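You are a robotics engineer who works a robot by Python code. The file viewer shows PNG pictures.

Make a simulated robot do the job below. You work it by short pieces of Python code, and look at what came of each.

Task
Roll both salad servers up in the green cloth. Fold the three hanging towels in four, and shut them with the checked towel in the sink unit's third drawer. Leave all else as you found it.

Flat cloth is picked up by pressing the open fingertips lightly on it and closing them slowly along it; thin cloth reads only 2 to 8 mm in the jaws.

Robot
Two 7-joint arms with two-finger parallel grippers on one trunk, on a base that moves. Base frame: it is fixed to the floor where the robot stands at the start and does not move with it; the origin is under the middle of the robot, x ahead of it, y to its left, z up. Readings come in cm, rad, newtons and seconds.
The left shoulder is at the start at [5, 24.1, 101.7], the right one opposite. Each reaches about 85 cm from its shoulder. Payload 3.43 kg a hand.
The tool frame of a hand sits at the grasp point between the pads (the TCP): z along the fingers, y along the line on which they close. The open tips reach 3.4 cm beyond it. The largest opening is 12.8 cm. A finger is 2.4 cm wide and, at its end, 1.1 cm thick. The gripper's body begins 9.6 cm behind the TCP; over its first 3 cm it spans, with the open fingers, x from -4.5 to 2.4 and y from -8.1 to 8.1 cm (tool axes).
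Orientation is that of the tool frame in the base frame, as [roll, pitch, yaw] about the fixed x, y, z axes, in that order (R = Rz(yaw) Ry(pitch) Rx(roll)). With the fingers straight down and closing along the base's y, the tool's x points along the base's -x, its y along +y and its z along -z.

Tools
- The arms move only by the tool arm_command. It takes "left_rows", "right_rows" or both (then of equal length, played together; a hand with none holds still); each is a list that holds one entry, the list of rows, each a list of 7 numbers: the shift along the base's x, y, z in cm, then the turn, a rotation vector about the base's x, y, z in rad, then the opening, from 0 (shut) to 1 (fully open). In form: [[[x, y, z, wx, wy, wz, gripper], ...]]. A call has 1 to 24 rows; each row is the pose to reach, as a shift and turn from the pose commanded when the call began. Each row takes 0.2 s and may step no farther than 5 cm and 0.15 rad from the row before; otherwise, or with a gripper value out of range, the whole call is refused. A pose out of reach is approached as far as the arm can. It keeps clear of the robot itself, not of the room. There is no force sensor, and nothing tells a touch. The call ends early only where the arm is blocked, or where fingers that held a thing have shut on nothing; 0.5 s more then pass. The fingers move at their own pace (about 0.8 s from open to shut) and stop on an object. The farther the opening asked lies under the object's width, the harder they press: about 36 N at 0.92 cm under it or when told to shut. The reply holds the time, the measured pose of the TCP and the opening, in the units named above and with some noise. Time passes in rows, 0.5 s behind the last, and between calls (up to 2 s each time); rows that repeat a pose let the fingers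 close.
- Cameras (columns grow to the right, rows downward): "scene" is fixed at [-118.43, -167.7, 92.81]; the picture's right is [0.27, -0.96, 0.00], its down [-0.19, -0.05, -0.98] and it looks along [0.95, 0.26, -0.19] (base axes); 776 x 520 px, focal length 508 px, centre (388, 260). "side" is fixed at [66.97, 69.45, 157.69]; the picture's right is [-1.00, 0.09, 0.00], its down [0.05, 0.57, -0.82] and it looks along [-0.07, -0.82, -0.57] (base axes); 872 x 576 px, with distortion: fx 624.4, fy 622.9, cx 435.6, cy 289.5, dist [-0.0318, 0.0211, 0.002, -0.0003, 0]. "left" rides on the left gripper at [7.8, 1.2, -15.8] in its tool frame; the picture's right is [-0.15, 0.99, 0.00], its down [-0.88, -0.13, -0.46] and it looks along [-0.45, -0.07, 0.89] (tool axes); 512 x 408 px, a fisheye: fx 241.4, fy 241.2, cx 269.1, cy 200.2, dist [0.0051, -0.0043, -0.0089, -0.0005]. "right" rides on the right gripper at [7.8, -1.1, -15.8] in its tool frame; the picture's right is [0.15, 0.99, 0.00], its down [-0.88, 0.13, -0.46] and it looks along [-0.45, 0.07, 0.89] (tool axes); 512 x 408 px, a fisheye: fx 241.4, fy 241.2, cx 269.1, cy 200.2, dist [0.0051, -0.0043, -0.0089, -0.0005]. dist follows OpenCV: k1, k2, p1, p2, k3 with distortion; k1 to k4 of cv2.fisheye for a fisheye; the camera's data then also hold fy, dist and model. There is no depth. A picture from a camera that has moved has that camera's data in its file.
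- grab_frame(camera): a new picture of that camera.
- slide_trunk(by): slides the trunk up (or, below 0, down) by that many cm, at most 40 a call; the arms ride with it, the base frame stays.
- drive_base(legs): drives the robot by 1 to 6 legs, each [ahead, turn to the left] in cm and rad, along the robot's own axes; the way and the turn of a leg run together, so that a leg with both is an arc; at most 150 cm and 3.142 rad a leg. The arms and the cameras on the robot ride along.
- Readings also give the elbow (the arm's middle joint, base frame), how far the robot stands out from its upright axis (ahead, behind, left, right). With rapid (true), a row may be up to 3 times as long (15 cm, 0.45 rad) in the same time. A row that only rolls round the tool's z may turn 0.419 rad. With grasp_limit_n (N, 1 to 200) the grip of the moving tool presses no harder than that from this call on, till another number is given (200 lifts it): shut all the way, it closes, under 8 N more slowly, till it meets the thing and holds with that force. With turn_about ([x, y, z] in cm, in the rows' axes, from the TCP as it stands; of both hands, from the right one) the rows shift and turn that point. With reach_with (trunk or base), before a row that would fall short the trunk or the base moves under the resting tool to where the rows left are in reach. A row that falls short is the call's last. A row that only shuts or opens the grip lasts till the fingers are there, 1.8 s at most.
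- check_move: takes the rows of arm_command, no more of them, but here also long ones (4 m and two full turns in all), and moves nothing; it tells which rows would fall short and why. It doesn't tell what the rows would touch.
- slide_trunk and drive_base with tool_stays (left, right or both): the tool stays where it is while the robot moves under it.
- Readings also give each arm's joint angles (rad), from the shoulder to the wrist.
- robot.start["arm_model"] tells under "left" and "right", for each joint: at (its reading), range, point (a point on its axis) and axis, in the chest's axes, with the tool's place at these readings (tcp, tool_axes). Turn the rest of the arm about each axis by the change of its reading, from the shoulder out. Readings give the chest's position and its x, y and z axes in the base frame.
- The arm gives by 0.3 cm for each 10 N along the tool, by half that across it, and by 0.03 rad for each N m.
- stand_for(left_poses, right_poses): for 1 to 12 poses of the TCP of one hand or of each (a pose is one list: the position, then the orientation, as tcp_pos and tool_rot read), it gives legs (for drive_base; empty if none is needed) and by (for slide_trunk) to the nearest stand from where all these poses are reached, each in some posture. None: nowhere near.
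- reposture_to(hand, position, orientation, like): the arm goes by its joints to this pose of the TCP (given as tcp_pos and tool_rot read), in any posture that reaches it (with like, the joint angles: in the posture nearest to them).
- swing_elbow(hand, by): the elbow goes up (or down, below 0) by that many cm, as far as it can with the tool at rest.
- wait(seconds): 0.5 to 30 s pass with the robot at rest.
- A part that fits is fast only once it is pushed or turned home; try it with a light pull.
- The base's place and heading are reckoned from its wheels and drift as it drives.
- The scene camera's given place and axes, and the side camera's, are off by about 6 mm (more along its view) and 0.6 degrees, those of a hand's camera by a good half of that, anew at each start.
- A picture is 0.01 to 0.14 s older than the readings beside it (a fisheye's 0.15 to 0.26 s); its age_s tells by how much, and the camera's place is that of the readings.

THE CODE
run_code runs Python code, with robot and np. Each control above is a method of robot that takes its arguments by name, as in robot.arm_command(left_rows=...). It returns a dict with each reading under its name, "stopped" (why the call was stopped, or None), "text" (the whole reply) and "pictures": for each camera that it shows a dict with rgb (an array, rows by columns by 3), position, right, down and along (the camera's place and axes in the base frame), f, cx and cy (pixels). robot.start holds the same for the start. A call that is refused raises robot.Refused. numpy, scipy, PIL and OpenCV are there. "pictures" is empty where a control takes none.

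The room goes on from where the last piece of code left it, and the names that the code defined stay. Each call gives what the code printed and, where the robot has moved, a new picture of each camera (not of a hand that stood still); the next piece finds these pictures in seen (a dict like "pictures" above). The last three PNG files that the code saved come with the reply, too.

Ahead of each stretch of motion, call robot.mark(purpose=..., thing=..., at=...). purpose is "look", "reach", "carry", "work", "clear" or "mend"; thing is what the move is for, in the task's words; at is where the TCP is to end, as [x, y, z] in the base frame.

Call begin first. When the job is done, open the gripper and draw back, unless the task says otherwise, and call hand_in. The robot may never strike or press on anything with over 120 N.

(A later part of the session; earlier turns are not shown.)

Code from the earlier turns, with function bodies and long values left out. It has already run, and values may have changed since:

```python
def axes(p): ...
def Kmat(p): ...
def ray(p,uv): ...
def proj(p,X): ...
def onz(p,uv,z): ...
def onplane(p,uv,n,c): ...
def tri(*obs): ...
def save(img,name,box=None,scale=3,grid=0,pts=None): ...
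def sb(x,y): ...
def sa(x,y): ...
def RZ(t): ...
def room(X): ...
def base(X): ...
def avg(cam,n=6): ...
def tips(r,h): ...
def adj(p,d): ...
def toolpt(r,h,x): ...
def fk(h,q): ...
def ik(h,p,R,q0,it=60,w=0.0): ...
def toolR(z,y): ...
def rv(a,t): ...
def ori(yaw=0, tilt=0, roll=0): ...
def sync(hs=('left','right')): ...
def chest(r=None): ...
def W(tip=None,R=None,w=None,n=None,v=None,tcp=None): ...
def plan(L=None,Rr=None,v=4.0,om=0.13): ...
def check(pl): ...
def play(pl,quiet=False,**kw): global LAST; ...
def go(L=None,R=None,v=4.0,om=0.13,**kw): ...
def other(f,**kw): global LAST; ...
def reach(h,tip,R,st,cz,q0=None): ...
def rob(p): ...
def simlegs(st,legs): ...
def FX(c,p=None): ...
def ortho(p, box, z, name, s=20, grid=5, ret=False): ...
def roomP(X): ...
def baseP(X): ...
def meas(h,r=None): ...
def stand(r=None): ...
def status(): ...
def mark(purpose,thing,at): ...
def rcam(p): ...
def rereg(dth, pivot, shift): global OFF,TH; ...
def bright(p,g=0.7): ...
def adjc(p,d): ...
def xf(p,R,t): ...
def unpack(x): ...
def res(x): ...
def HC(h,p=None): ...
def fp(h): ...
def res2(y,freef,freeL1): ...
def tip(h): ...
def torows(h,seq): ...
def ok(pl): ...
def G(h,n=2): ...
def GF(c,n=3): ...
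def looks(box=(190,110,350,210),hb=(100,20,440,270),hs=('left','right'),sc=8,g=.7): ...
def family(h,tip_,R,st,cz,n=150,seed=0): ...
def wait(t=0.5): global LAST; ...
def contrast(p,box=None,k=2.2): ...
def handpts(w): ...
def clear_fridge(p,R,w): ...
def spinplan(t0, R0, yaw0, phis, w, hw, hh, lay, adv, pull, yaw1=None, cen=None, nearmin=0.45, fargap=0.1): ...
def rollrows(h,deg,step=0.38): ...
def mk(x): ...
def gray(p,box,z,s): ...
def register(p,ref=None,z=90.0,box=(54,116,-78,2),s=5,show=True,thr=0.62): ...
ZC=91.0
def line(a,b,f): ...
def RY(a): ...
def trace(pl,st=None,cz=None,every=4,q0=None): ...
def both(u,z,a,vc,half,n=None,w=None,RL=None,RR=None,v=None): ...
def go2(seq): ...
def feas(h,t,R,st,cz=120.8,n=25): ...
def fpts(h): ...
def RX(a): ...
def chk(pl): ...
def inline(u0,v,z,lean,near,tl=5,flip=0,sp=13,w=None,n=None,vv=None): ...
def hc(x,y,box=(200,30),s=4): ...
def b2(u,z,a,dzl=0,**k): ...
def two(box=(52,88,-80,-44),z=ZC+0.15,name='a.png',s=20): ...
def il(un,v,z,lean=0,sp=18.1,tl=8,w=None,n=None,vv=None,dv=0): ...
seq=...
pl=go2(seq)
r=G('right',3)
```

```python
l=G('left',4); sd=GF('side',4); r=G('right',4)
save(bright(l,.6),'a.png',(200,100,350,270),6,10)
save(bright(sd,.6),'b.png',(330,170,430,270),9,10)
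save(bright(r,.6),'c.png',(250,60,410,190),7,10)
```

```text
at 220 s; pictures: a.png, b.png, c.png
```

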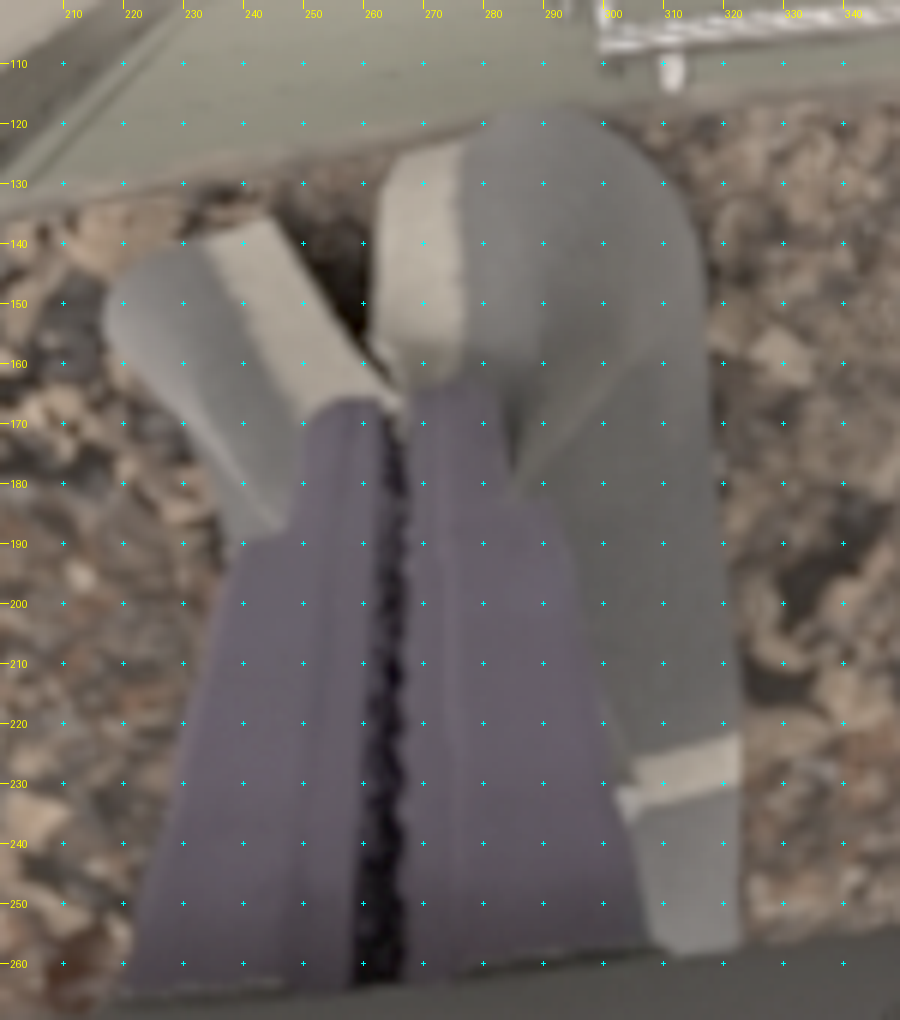

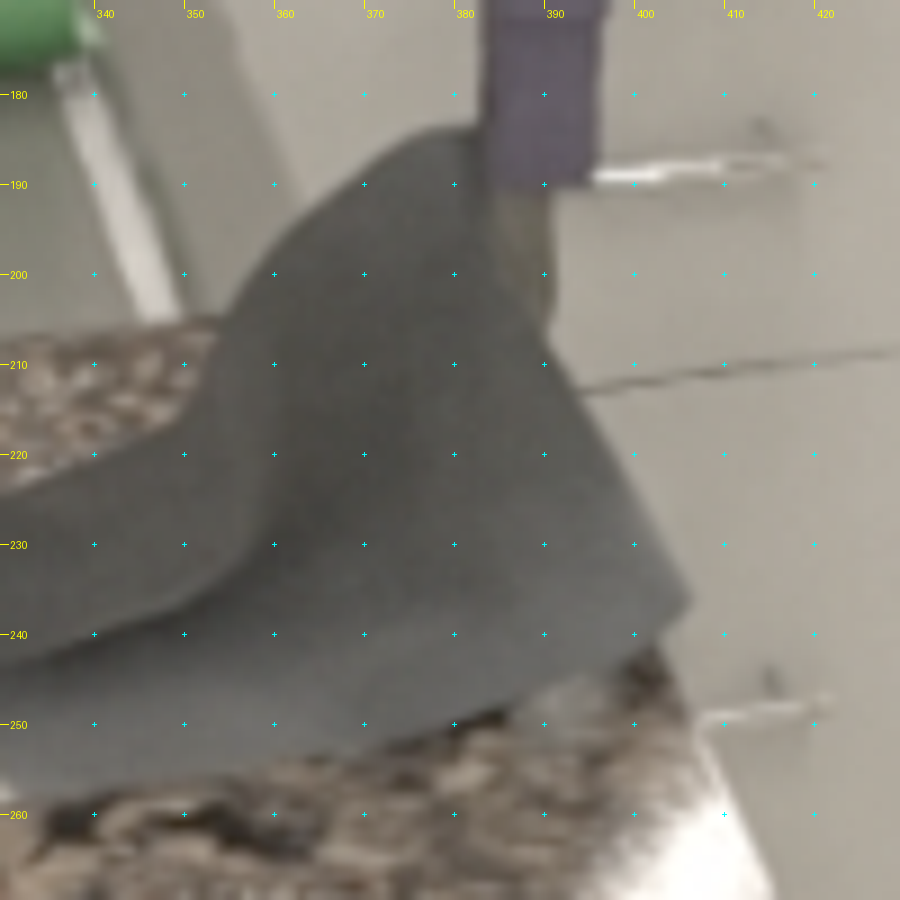

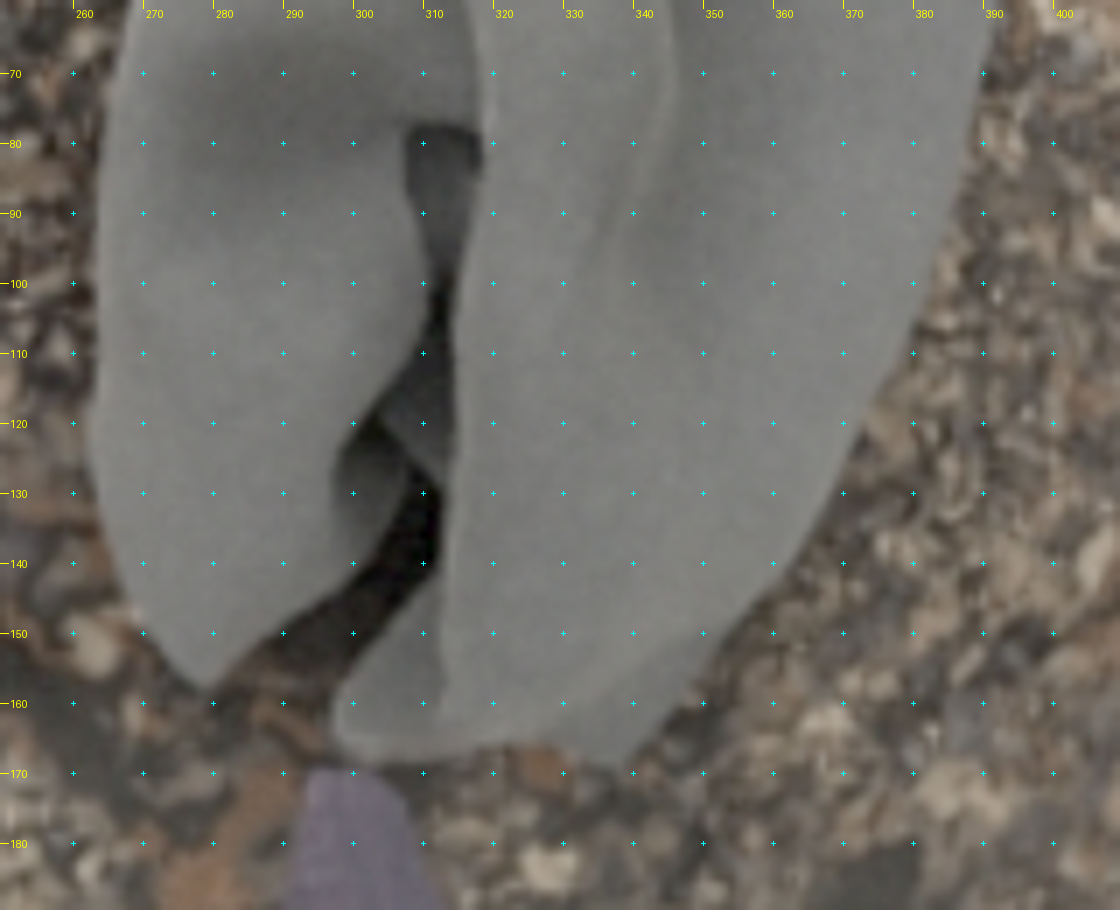

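```python
mark('mend','grey hanging towel',(53,-63,95))
seq=[(W((54,-60,100),ori(0,-2),n=2),W((89,-57,96),ori(0,14),n=2,w=3)),(W((52.5,-64,94),ori(0,-6,10),n=4),W((88.5,-55.5,95),ori(0,14),n=4)),(W(n=1),W(n=1))]
pl=go2(seq); ok(pl); play(pl)
ortho(GF('side'),(46,96,-78,-42),ZC+0.3,'b.png',s=18)
save(bright(G('left'),.6),'a.png',(170,80,400,270),5,10)
```

```text
7 rows: every row is in reach
left tip [ 52.45 -64.05  94.01] err [-0.04 -0.04  0.01] rot err [-0.003, 0.002, 0.003] w 0.24 q [ 1.85 -0.11 -1.79  1.79  1.93 -1.43  1.69] elbow [ 57. -40. 129.]
right tip [ 88.52 -55.54  94.94] err [ 0.03 -0.05 -0.06] rot err [0.003, 0.003, 0.001] w 3.0 q [ 1.75 -0.05 -1.96  0.84  1.77 -1.26  1.  ] elbow [ 63. -79. 125.]
t 222.3 stand [25.619, -62.76, 0.125] chest z 120.77 out [65.0, 28.0, 30.0, 30.0] stopped None
at 222 s; pictures: scene, right, left, side, b.png, a.png
```

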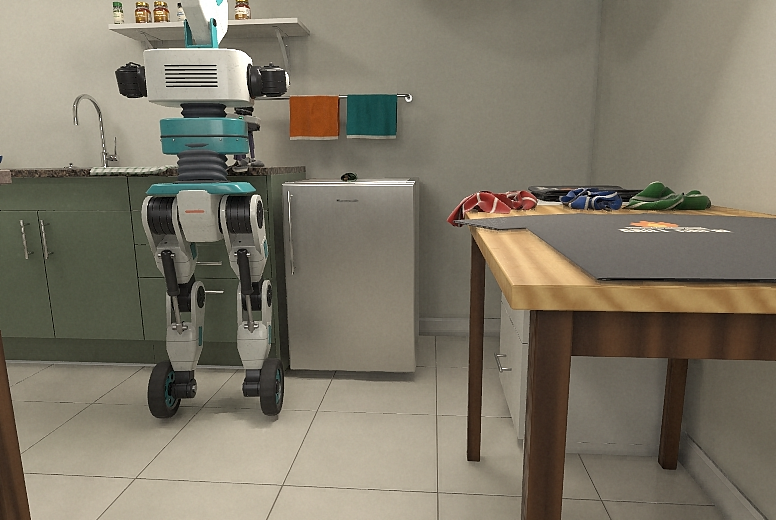

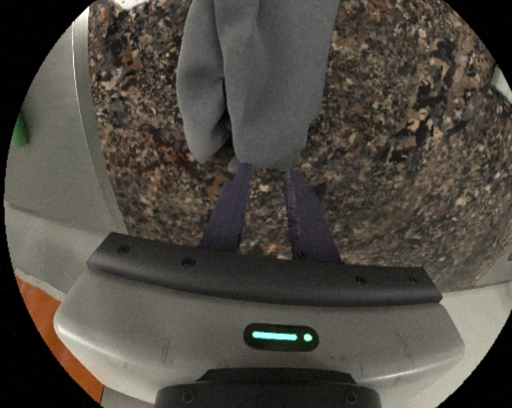

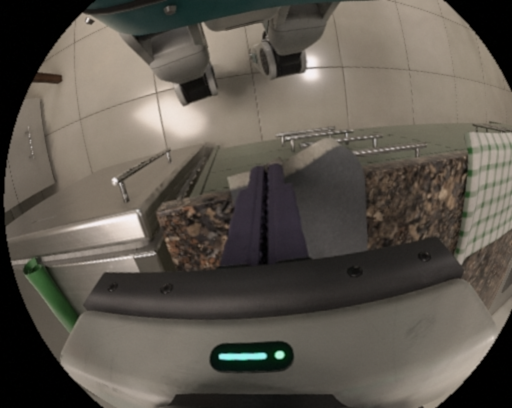

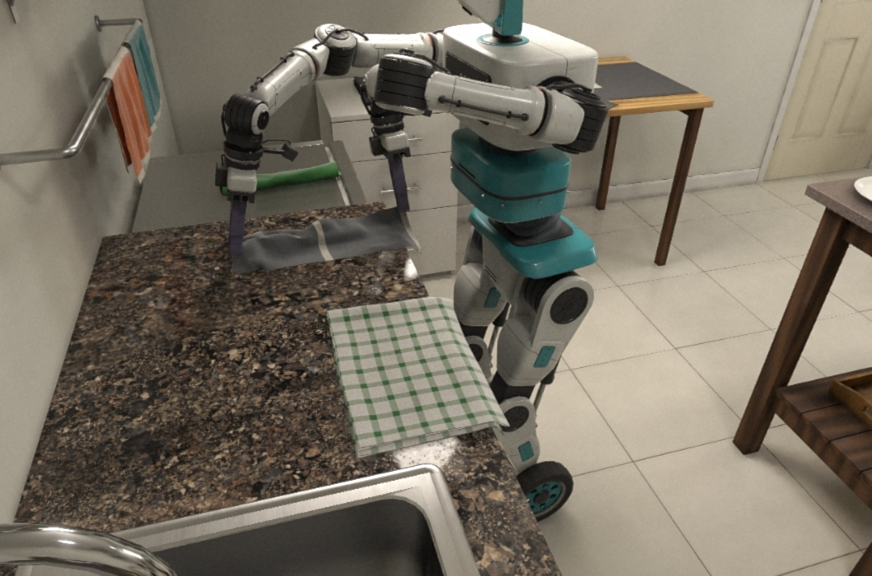

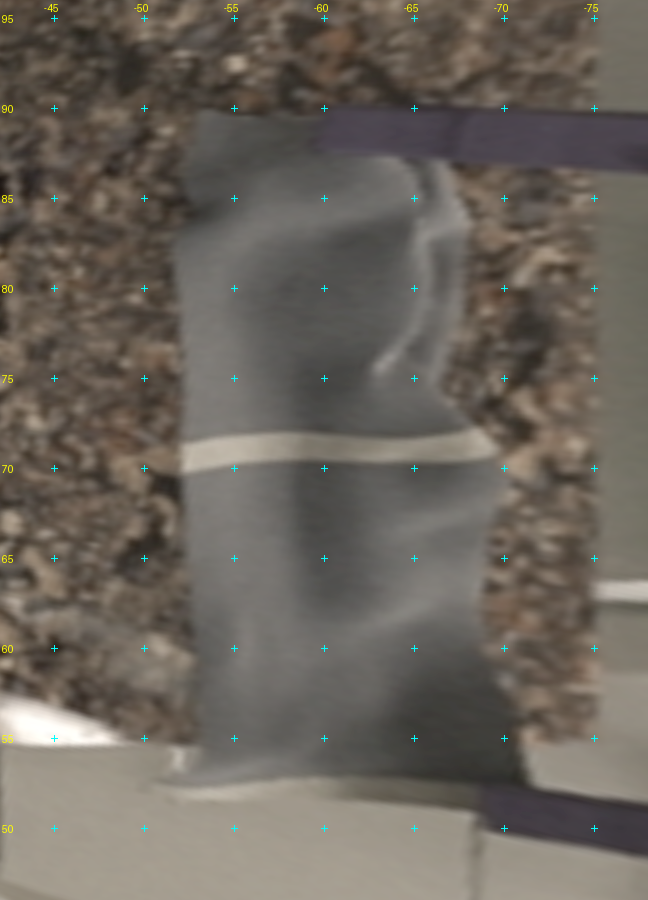

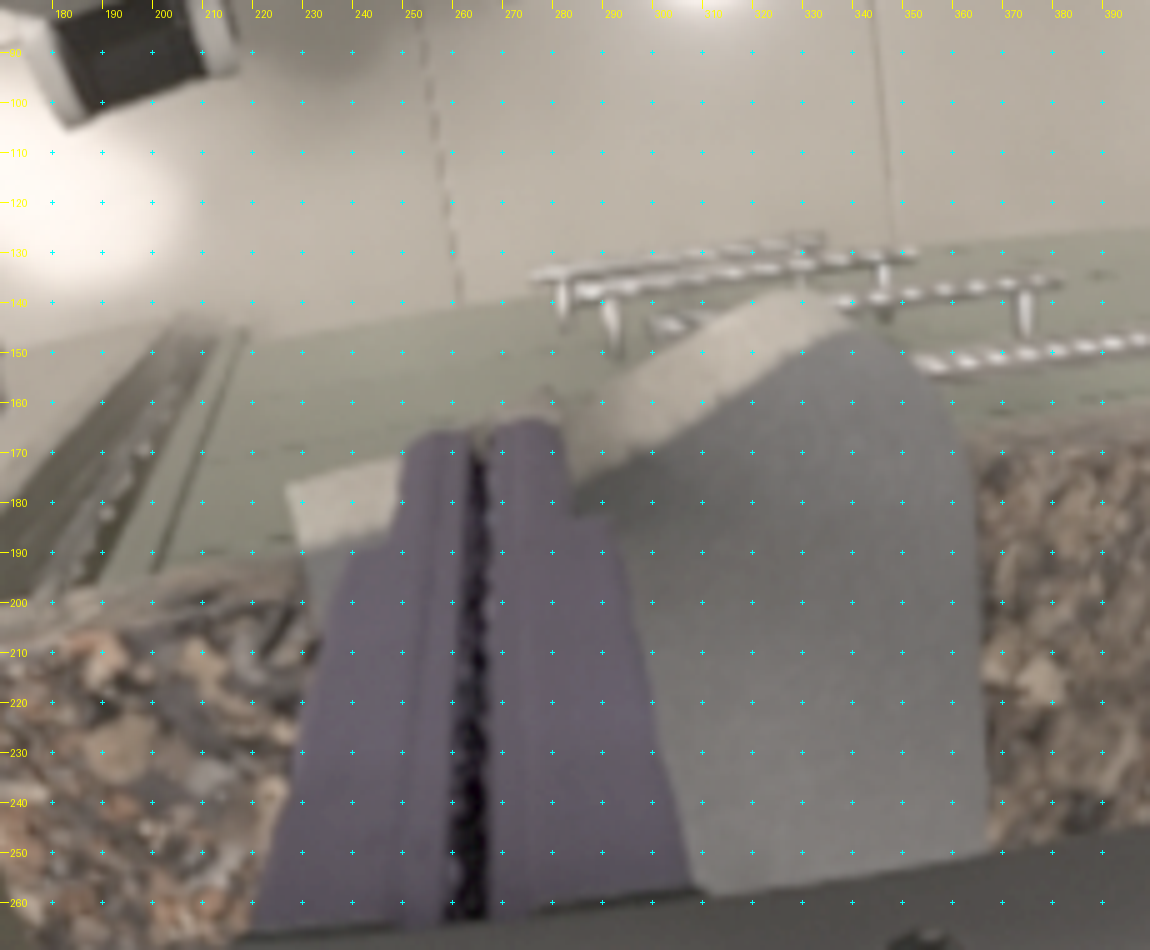

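```python
mark('reach','grey hanging towel',(72,-55,94))
seq=[(W(w=3.2,n=3),W(w=3.2,n=3)),(W((53.5,-62,96.5),ori(0,0,5),n=1),None),(W((56.6,-55,94),ori(0,3),n=3),W((88.2,-55.3,94.5),ori(0,14),n=3)),(W(n=1),W(n=1))]
pl=go2(seq); ok(pl); play(pl)
ortho(G('left',3),(48,68,-66,-46),ZC+0.15,'a.png',s=36,grid=2)
ortho(G('right',3),(74,94,-66,-46),ZC+0.15,'b.png',s=36,grid=2)
save(bright(GF('side'),.7),'c.png',(200,190,440,290),6,10)
```

```text
9 rows: every row is in reach
left tip [ 56.53 -55.01  93.99] err [-0.06 -0.02 -0.01] rot err [0.002, 0.003, 0.001] w 3.24 q [ 1.88  0.34 -1.84  2.15  1.68 -1.28  1.64] elbow [ 55. -26. 129.]
right tip [ 88.26 -55.33  94.51] err [ 0.07 -0.05  0.01] rot err [0.005, 0.001, 0.002] w 3.29 q [ 1.74 -0.05 -1.96  0.85  1.76 -1.25  1.01] elbow [ 63. -79. 125.]
t 225.0 stand [25.619, -62.76, 0.125] chest z 120.77 out [65.0, 28.0, 39.0, 30.0] stopped None
at 225 s; pictures: scene, right, left, side, a.png, b.png, c.png
```

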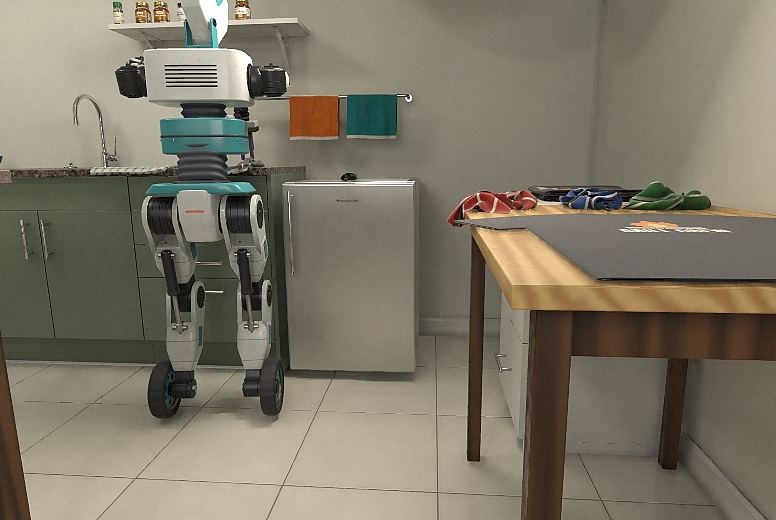

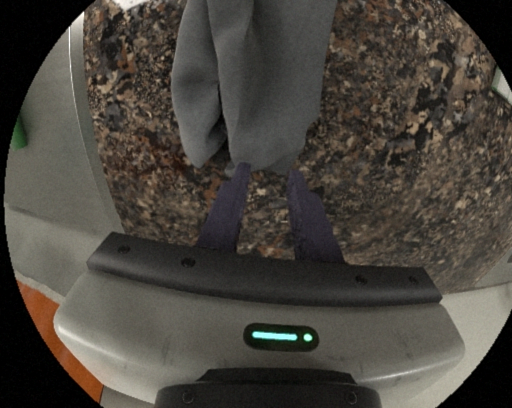

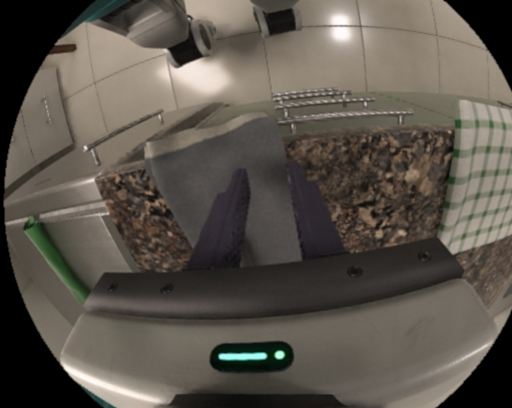

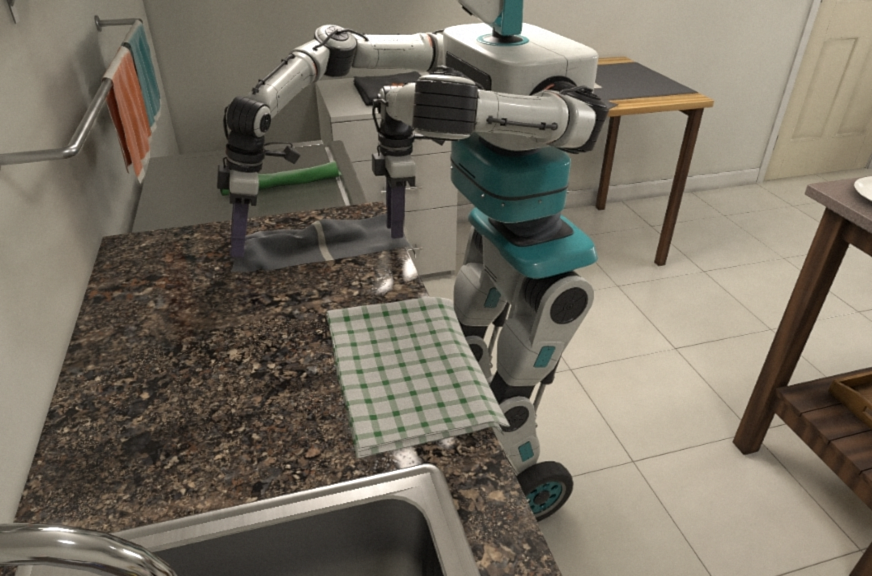

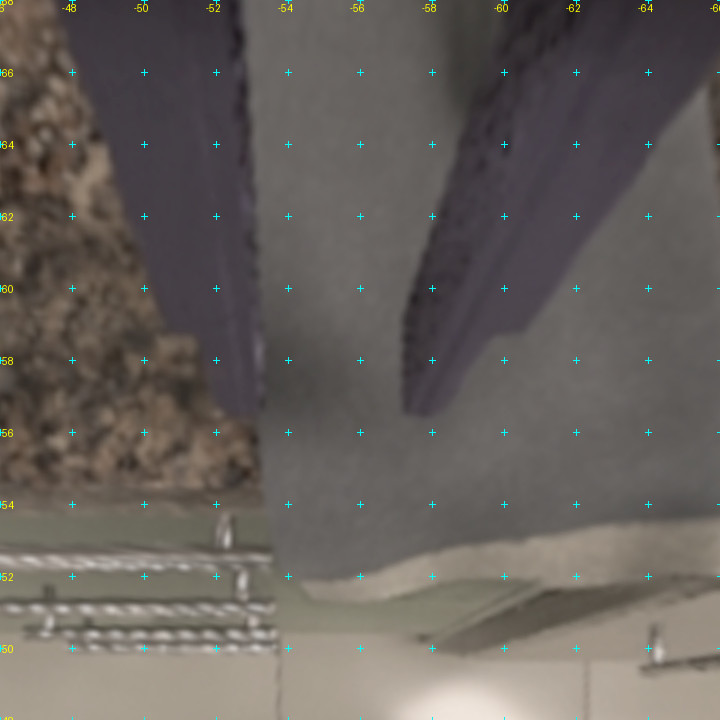

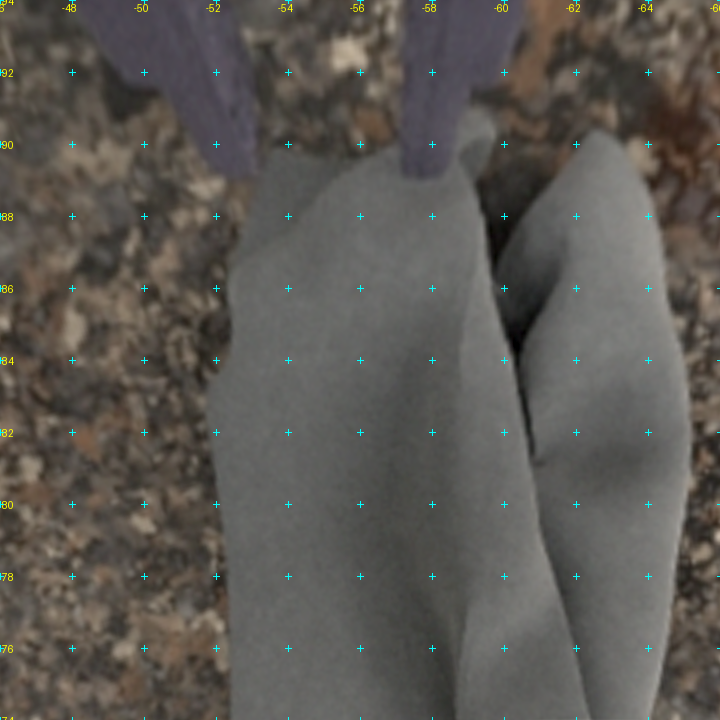

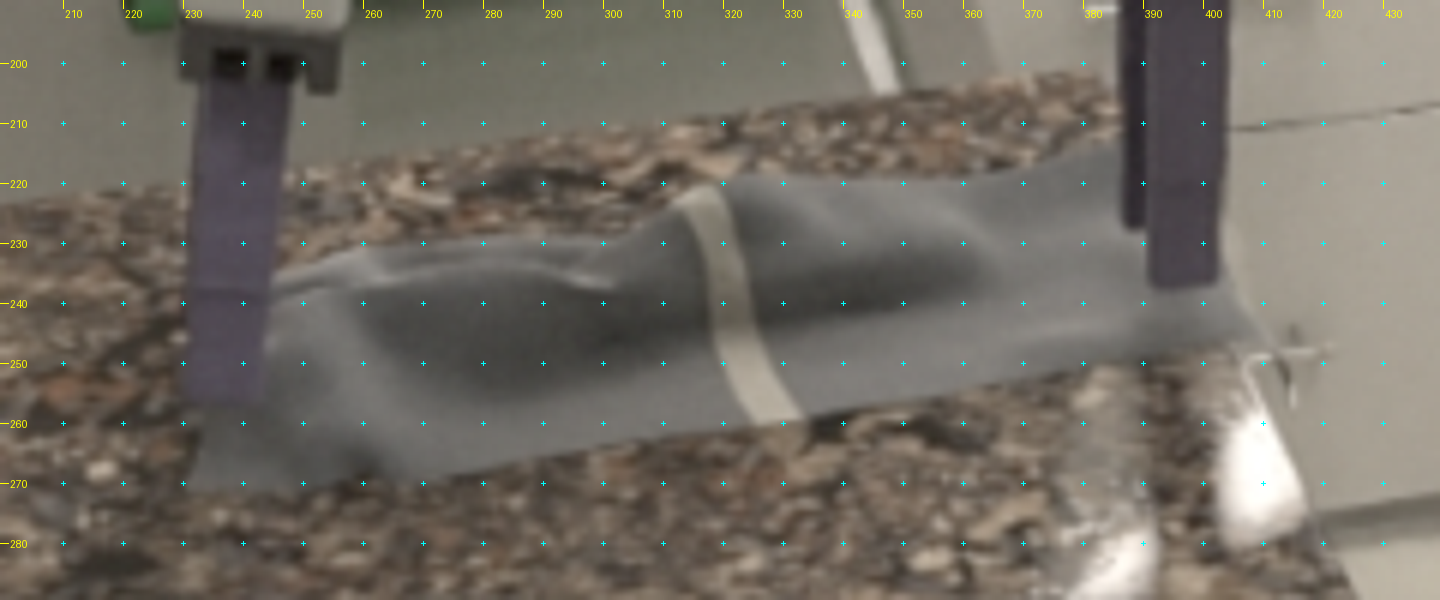

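```python
seq=[(W((56.2,-55.4,91.7),ori(0,3),n=2,w=3.0),W((88.2,-54.6,91.9),ori(0,10),n=2,w=2.7)),(W((56.2,-55.4,90.97),n=2),W((88.2,-54.6,91.1),n=2)),(W(n=1),W(n=1))]
pl=go2(seq); ok(pl); play(pl)
play(go2([(W(w=0,n=6),W(w=0,n=6)),(W(n=1),W(n=1))]))
looks(box=(200,190,440,290),sc=6,hb=(180,90,360,230))
```

```text
5 rows: every row is in reach
left tip [ 56.19 -55.42  91.19] err [-0.01 -0.04  0.22] rot err [0.004, 0.001, 0.001] w 2.95 q [ 1.84  0.3  -1.91  2.14  1.61 -1.23  1.68] elbow [ 55. -27. 128.]
right tip [ 88.19 -54.6   91.42] err [-0.02  0.01  0.32] rot err [-0.002, -0.001, 0.001] w 2.69 q [ 1.64 -0.14 -1.94  0.63  1.78 -1.3   0.89] elbow [ 63. -76. 122.]
t 226.1 stand [25.619, -62.76, 0.125] chest z 120.77 out [66.0, 28.0, 38.0, 30.0] stopped None
left tip [ 56.14 -55.49  91.23] err [-0.08 -0.07  0.25] rot err [-0.004, -0.006, -0.004] w 0.17 q [ 1.84  0.3  -1.91  2.16  1.6  -1.22  1.68] elbow [ 55. -27. 128.]
right tip [ 88.21 -54.62  91.42] err [ 0.02 -0.02  0.32] rot err [0.0, 0.002, 0.0] w 0.0 q [ 1.64 -0.15 -1.94  0.62  1.78 -1.3   0.89] elbow [ 63. -76. 122.]
t 233.9 stand [25.619, -62.76, 0.125] chest z 120.75 out [66.0, 28.0, 38.0, 30.0] stopped None
at 234 s; pictures: scene, right, left, side, h.png, s.png
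```

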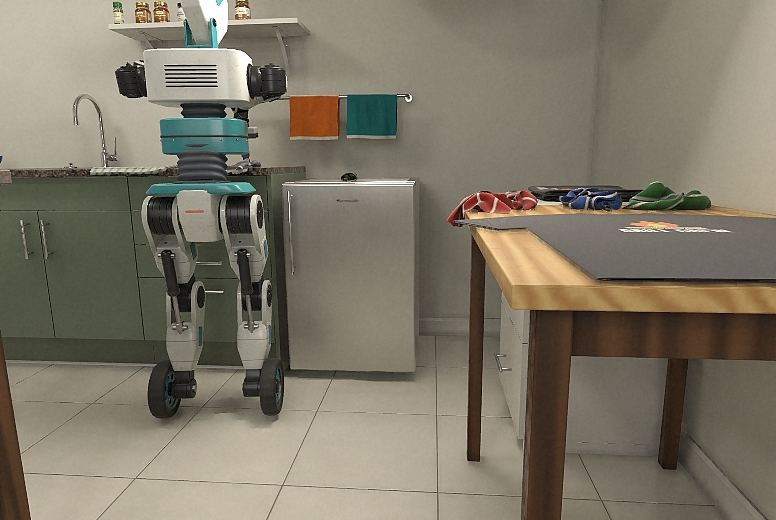

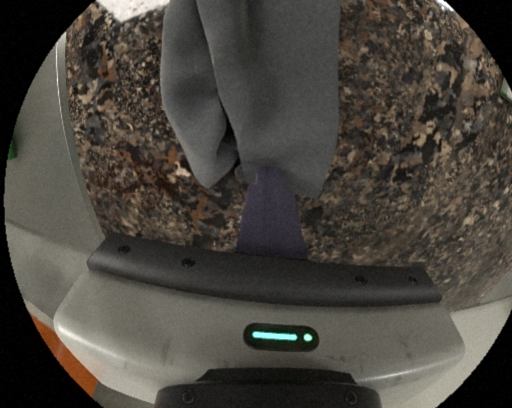

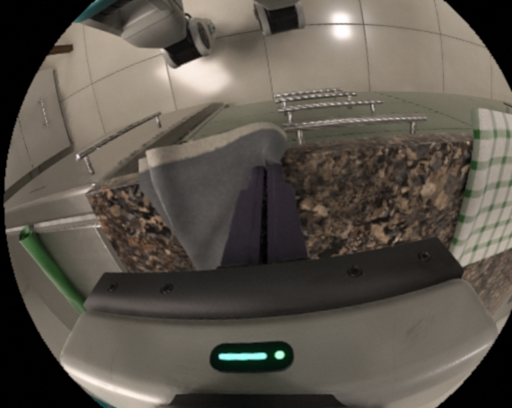

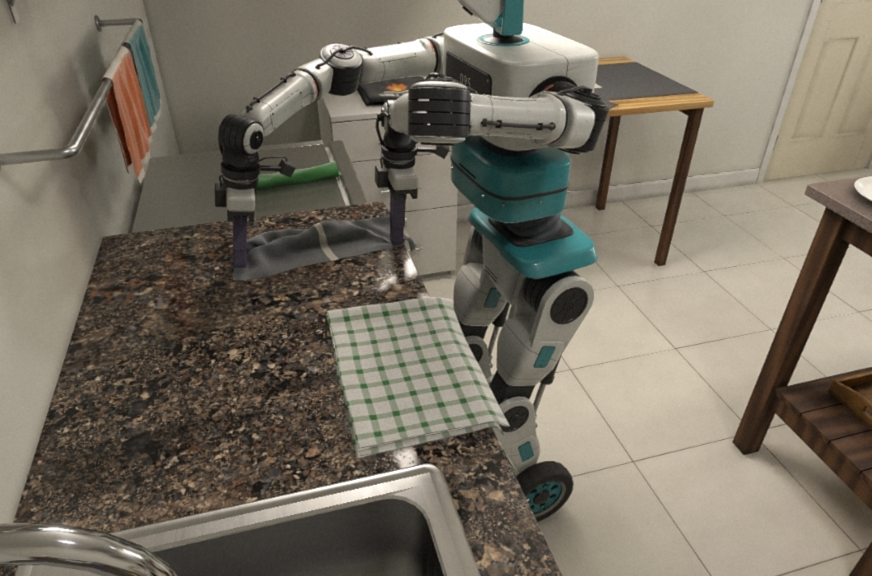

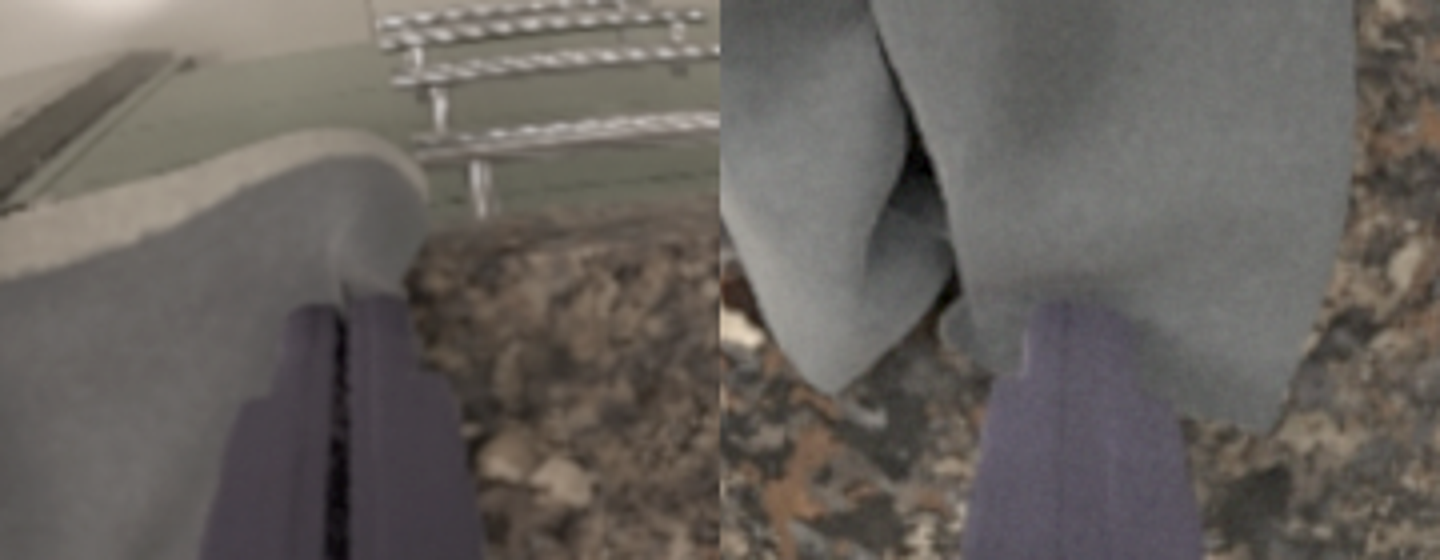

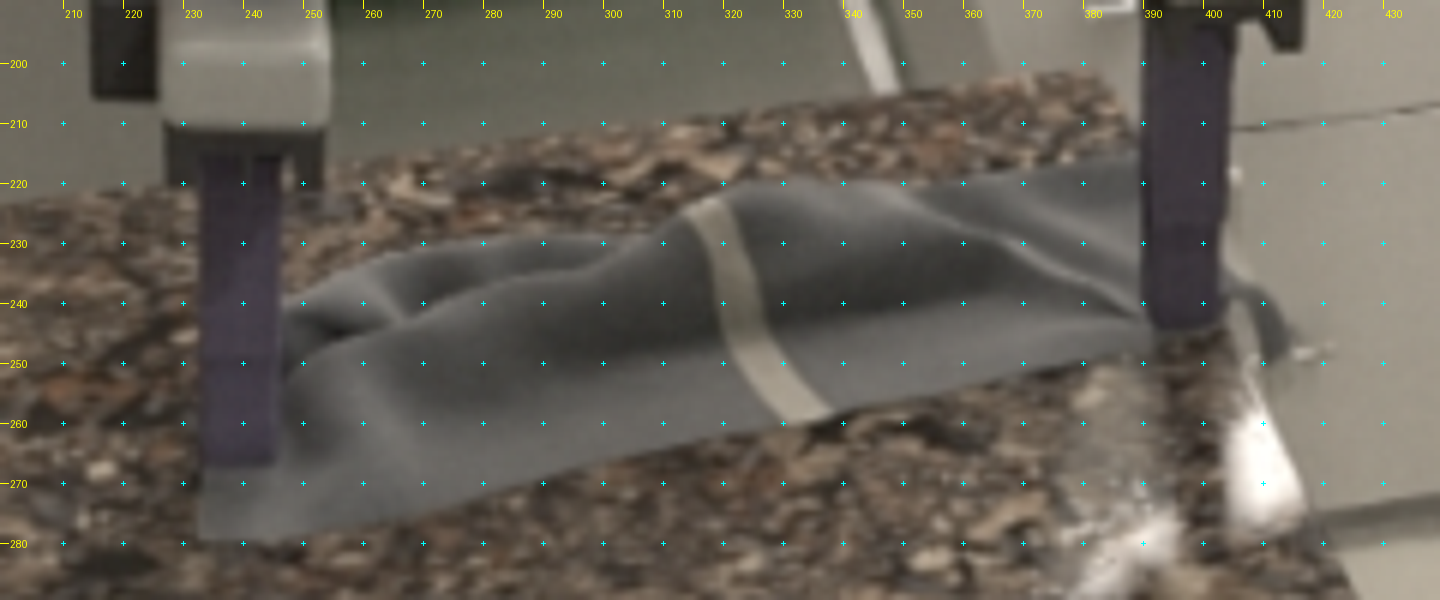

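```python
ortho(G('right',3),(76,96,-64,-44),ZC+0.15,'b.png',s=36,grid=2)
ortho(GF('side',3),(76,96,-64,-44),ZC+0.15,'a.png',s=36,grid=2)
```

```text
at 234 s; pictures: b.png, a.png
```

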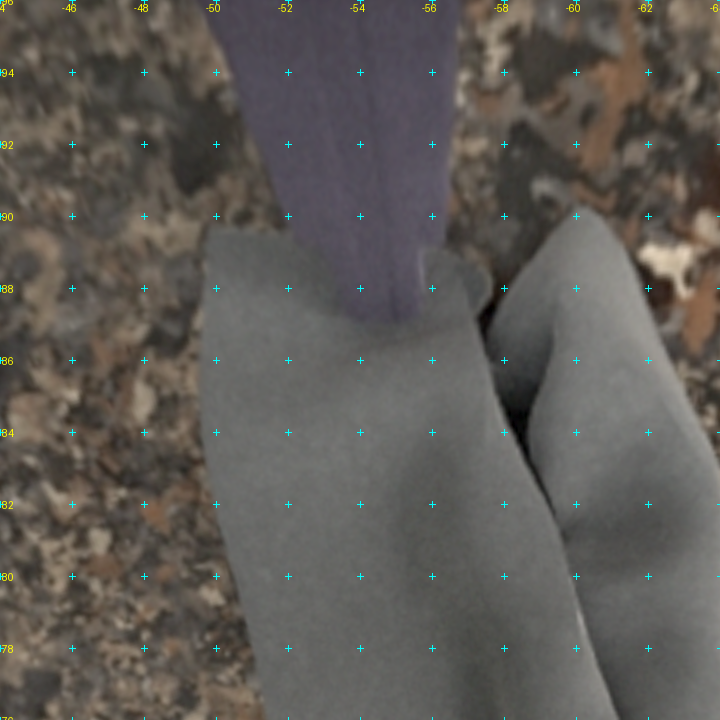

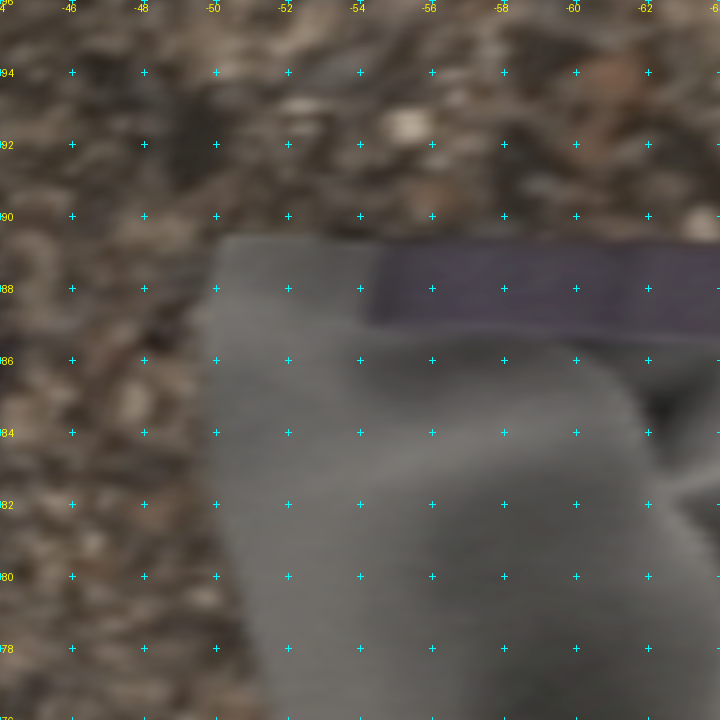

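```python
mark('mend','grey hanging towel',(87.2,-49.8,91))
seq=[(None,W((87.2,-52.6,91.2),ori(0,12),n=3)),(None,W((87.2,-52.4,91.9),n=1)),(None,W((87.2,-49.9,91.9),ori(0,15),n=3,w=3.0)),(None,W(n=1))]
pl=go2(seq); ok(pl); play(pl)
ortho(G('right',3),(76,96,-62,-42),ZC+0.15,'b.png',s=36,grid=2)
ortho(GF('side',3),(76,96,-62,-42),ZC+0.15,'a.png',s=36,grid=2)
```

```text
8 rows: every row is in reach
left tip [ 56.16 -55.48  91.22] err [-0.06 -0.07  0.24] rot err [-0.004, -0.006, -0.004] w 0.17 q [ 1.85  0.3  -1.91  2.16  1.6  -1.22  1.68] elbow [ 55. -27. 128.]
right tip [ 87.18 -49.89  91.93] err [-0.02 -0.02  0.03] rot err [0.006, -0.0, 0.003] w 3.0 q [ 1.65 -0.23 -1.94  0.65  1.71 -1.25  1.02] elbow [ 62. -73. 122.]
t 235.8 stand [25.619, -62.76, 0.125] chest z 120.75 out [64.0, 28.0, 38.0, 30.0] stopped None
at 236 s; pictures: scene, right, side, b.png, a.png
```

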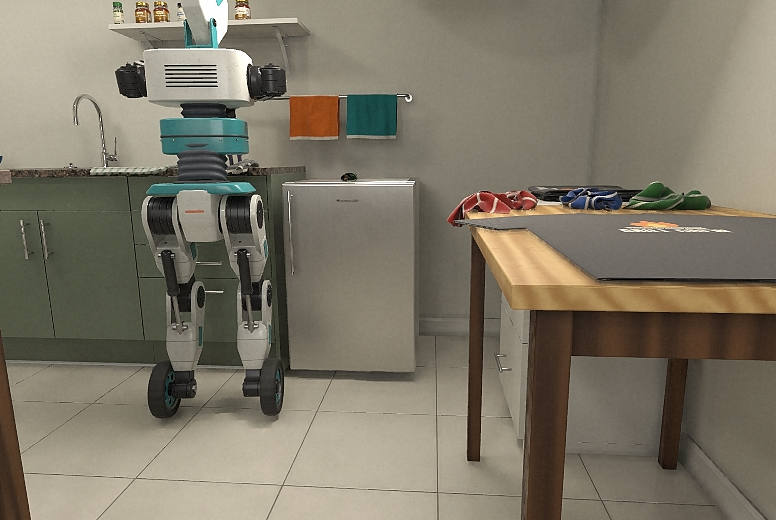

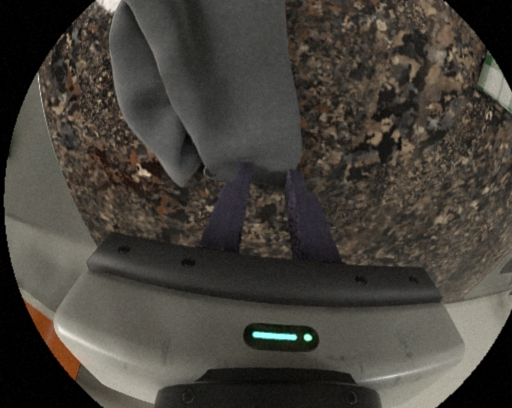

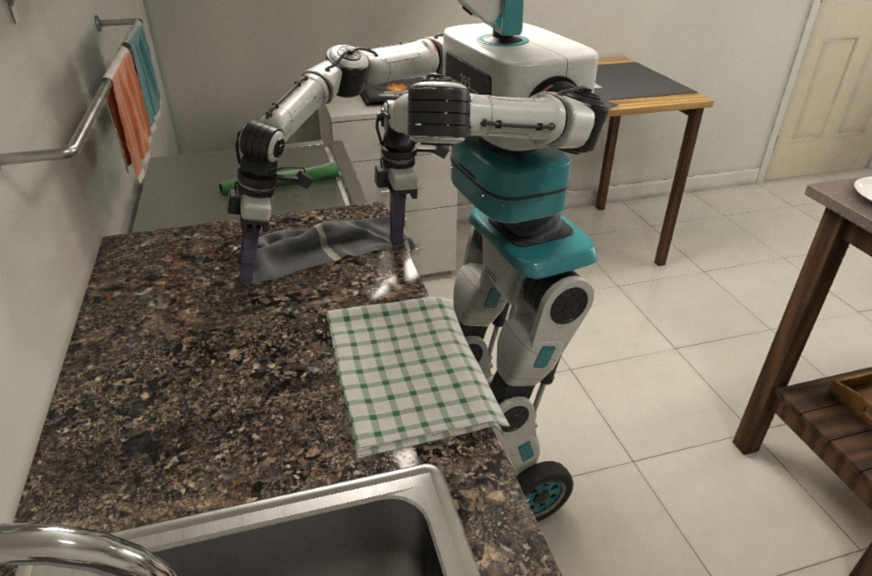

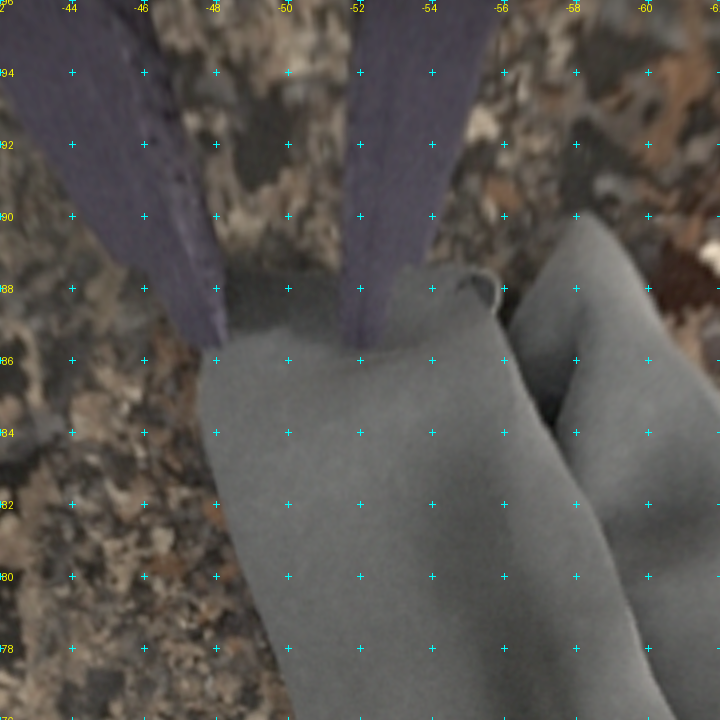

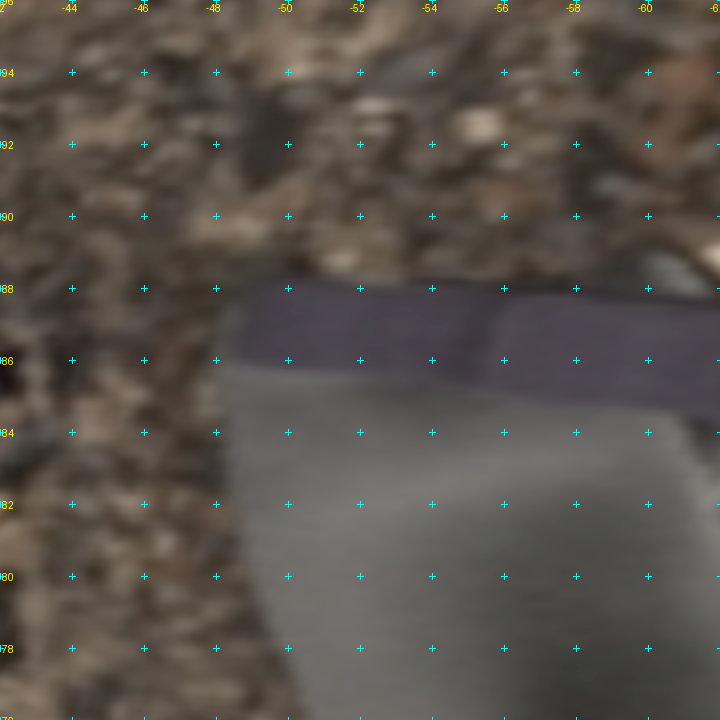

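```python
pl=go2([(None,W((87.1,-49.8,91.15),n=2,w=2.7)),(None,W(n=2))]); play(pl)
save(bright(G('right'),.6),'a.png',(200,130,340,220),9,10)
```

```text
left tip [ 56.15 -55.48  91.22] err [-0.07 -0.06  0.24] rot err [-0.004, -0.006, -0.004] w 0.17 q [ 1.84  0.3  -1.91  2.16  1.6  -1.22  1.68] elbow [ 55. -27. 128.]
right tip [ 87.13 -49.79  91.45] err [ 0.02 -0.    0.3 ] rot err [0.003, -0.003, 0.004] w 2.69 q [ 1.64 -0.24 -1.95  0.65  1.7  -1.25  1.02] elbow [ 62. -73. 122.]
t 236.6 stand [25.619, -62.76, 0.125] chest z 120.75 out [64.0, 28.0, 38.0, 30.0] stopped None
at 237 s; pictures: scene, right, side, a.png
```

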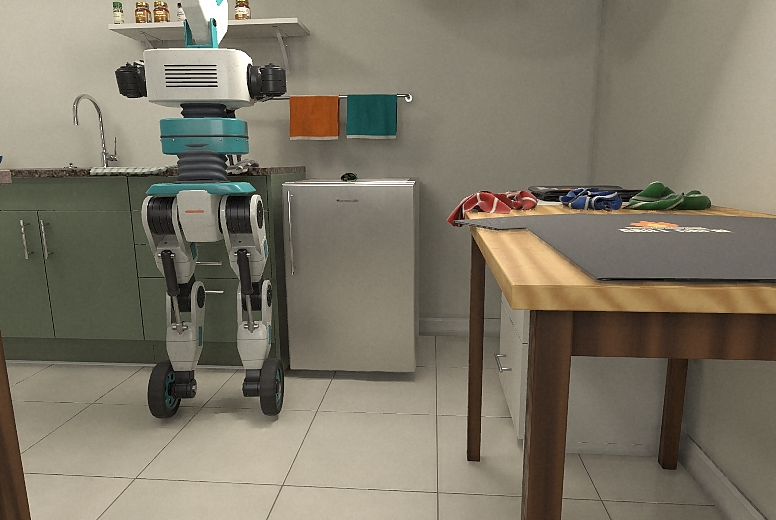

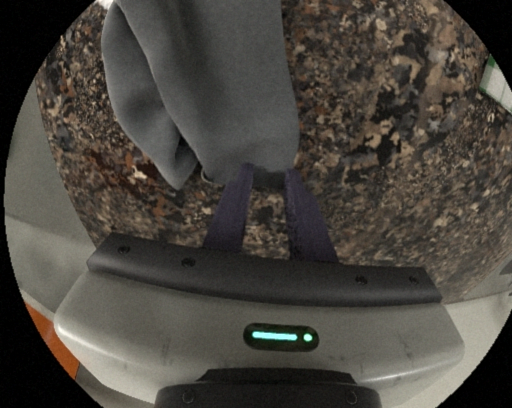

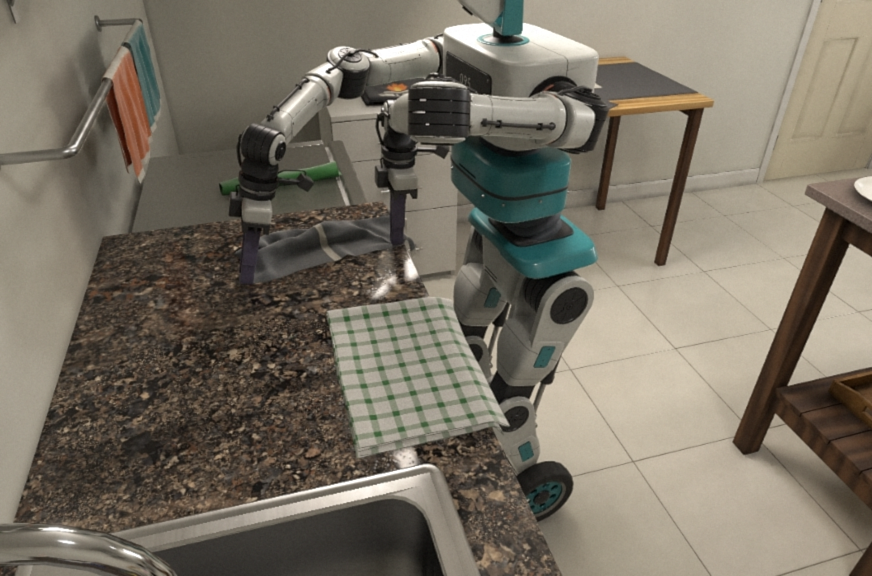

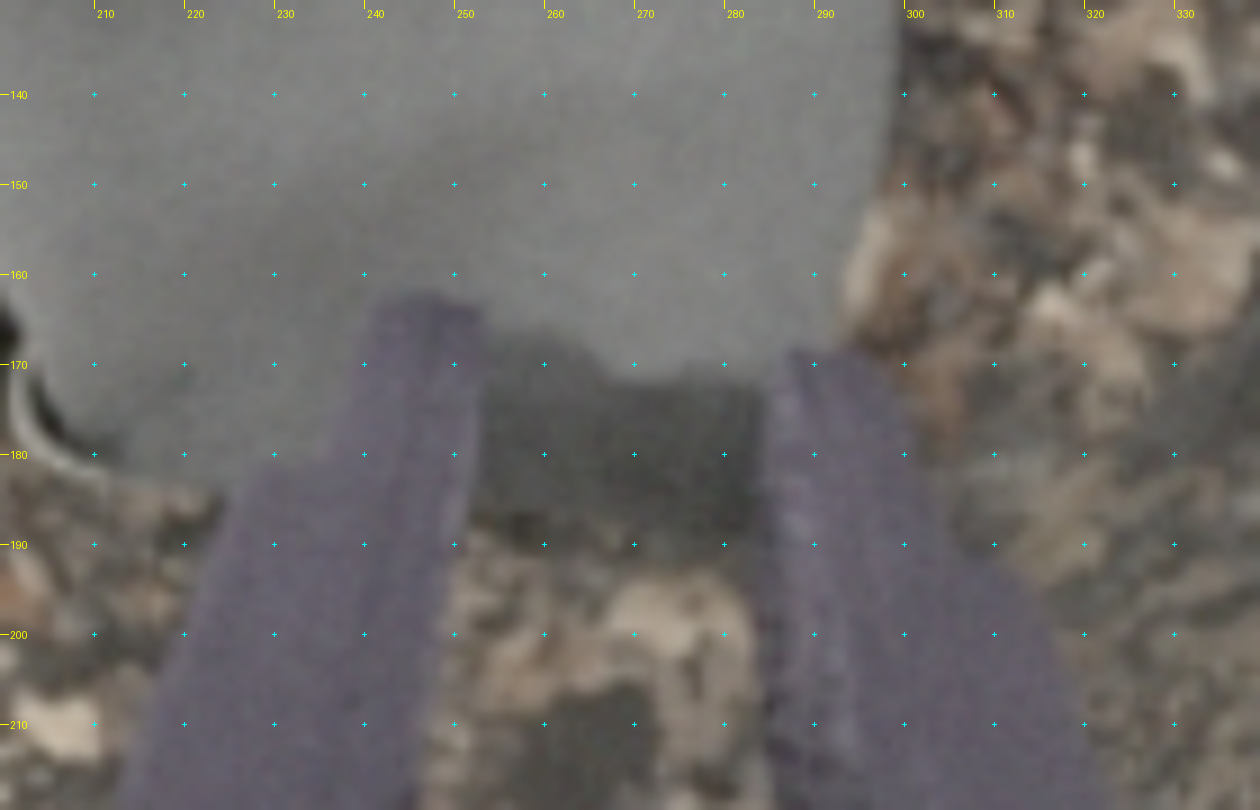

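```python
play(go2([(None,W(w=0,n=6)),(None,W(n=1))]))
save(bright(G('right'),.6),'a.png',(200,130,340,220),9,10)
```

```text
left tip [ 56.16 -55.48  91.22] err [-0.06 -0.07  0.24] rot err [-0.004, -0.006, -0.004] w 0.17 q [ 1.85  0.3  -1.91  2.16  1.6  -1.22  1.68] elbow [ 55. -27. 128.]
right tip [ 87.13 -49.8   91.45] err [ 0.03 -0.03  0.31] rot err [0.006, 0.002, 0.002] w 0.22 q [ 1.64 -0.24 -1.94  0.64  1.7  -1.25  1.01] elbow [ 62. -73. 122.]
t 239.6 stand [25.619, -62.76, 0.125] chest z 120.75 out [64.0, 28.0, 38.0, 30.0] stopped None
at 240 s; pictures: scene, right, side, a.png
```

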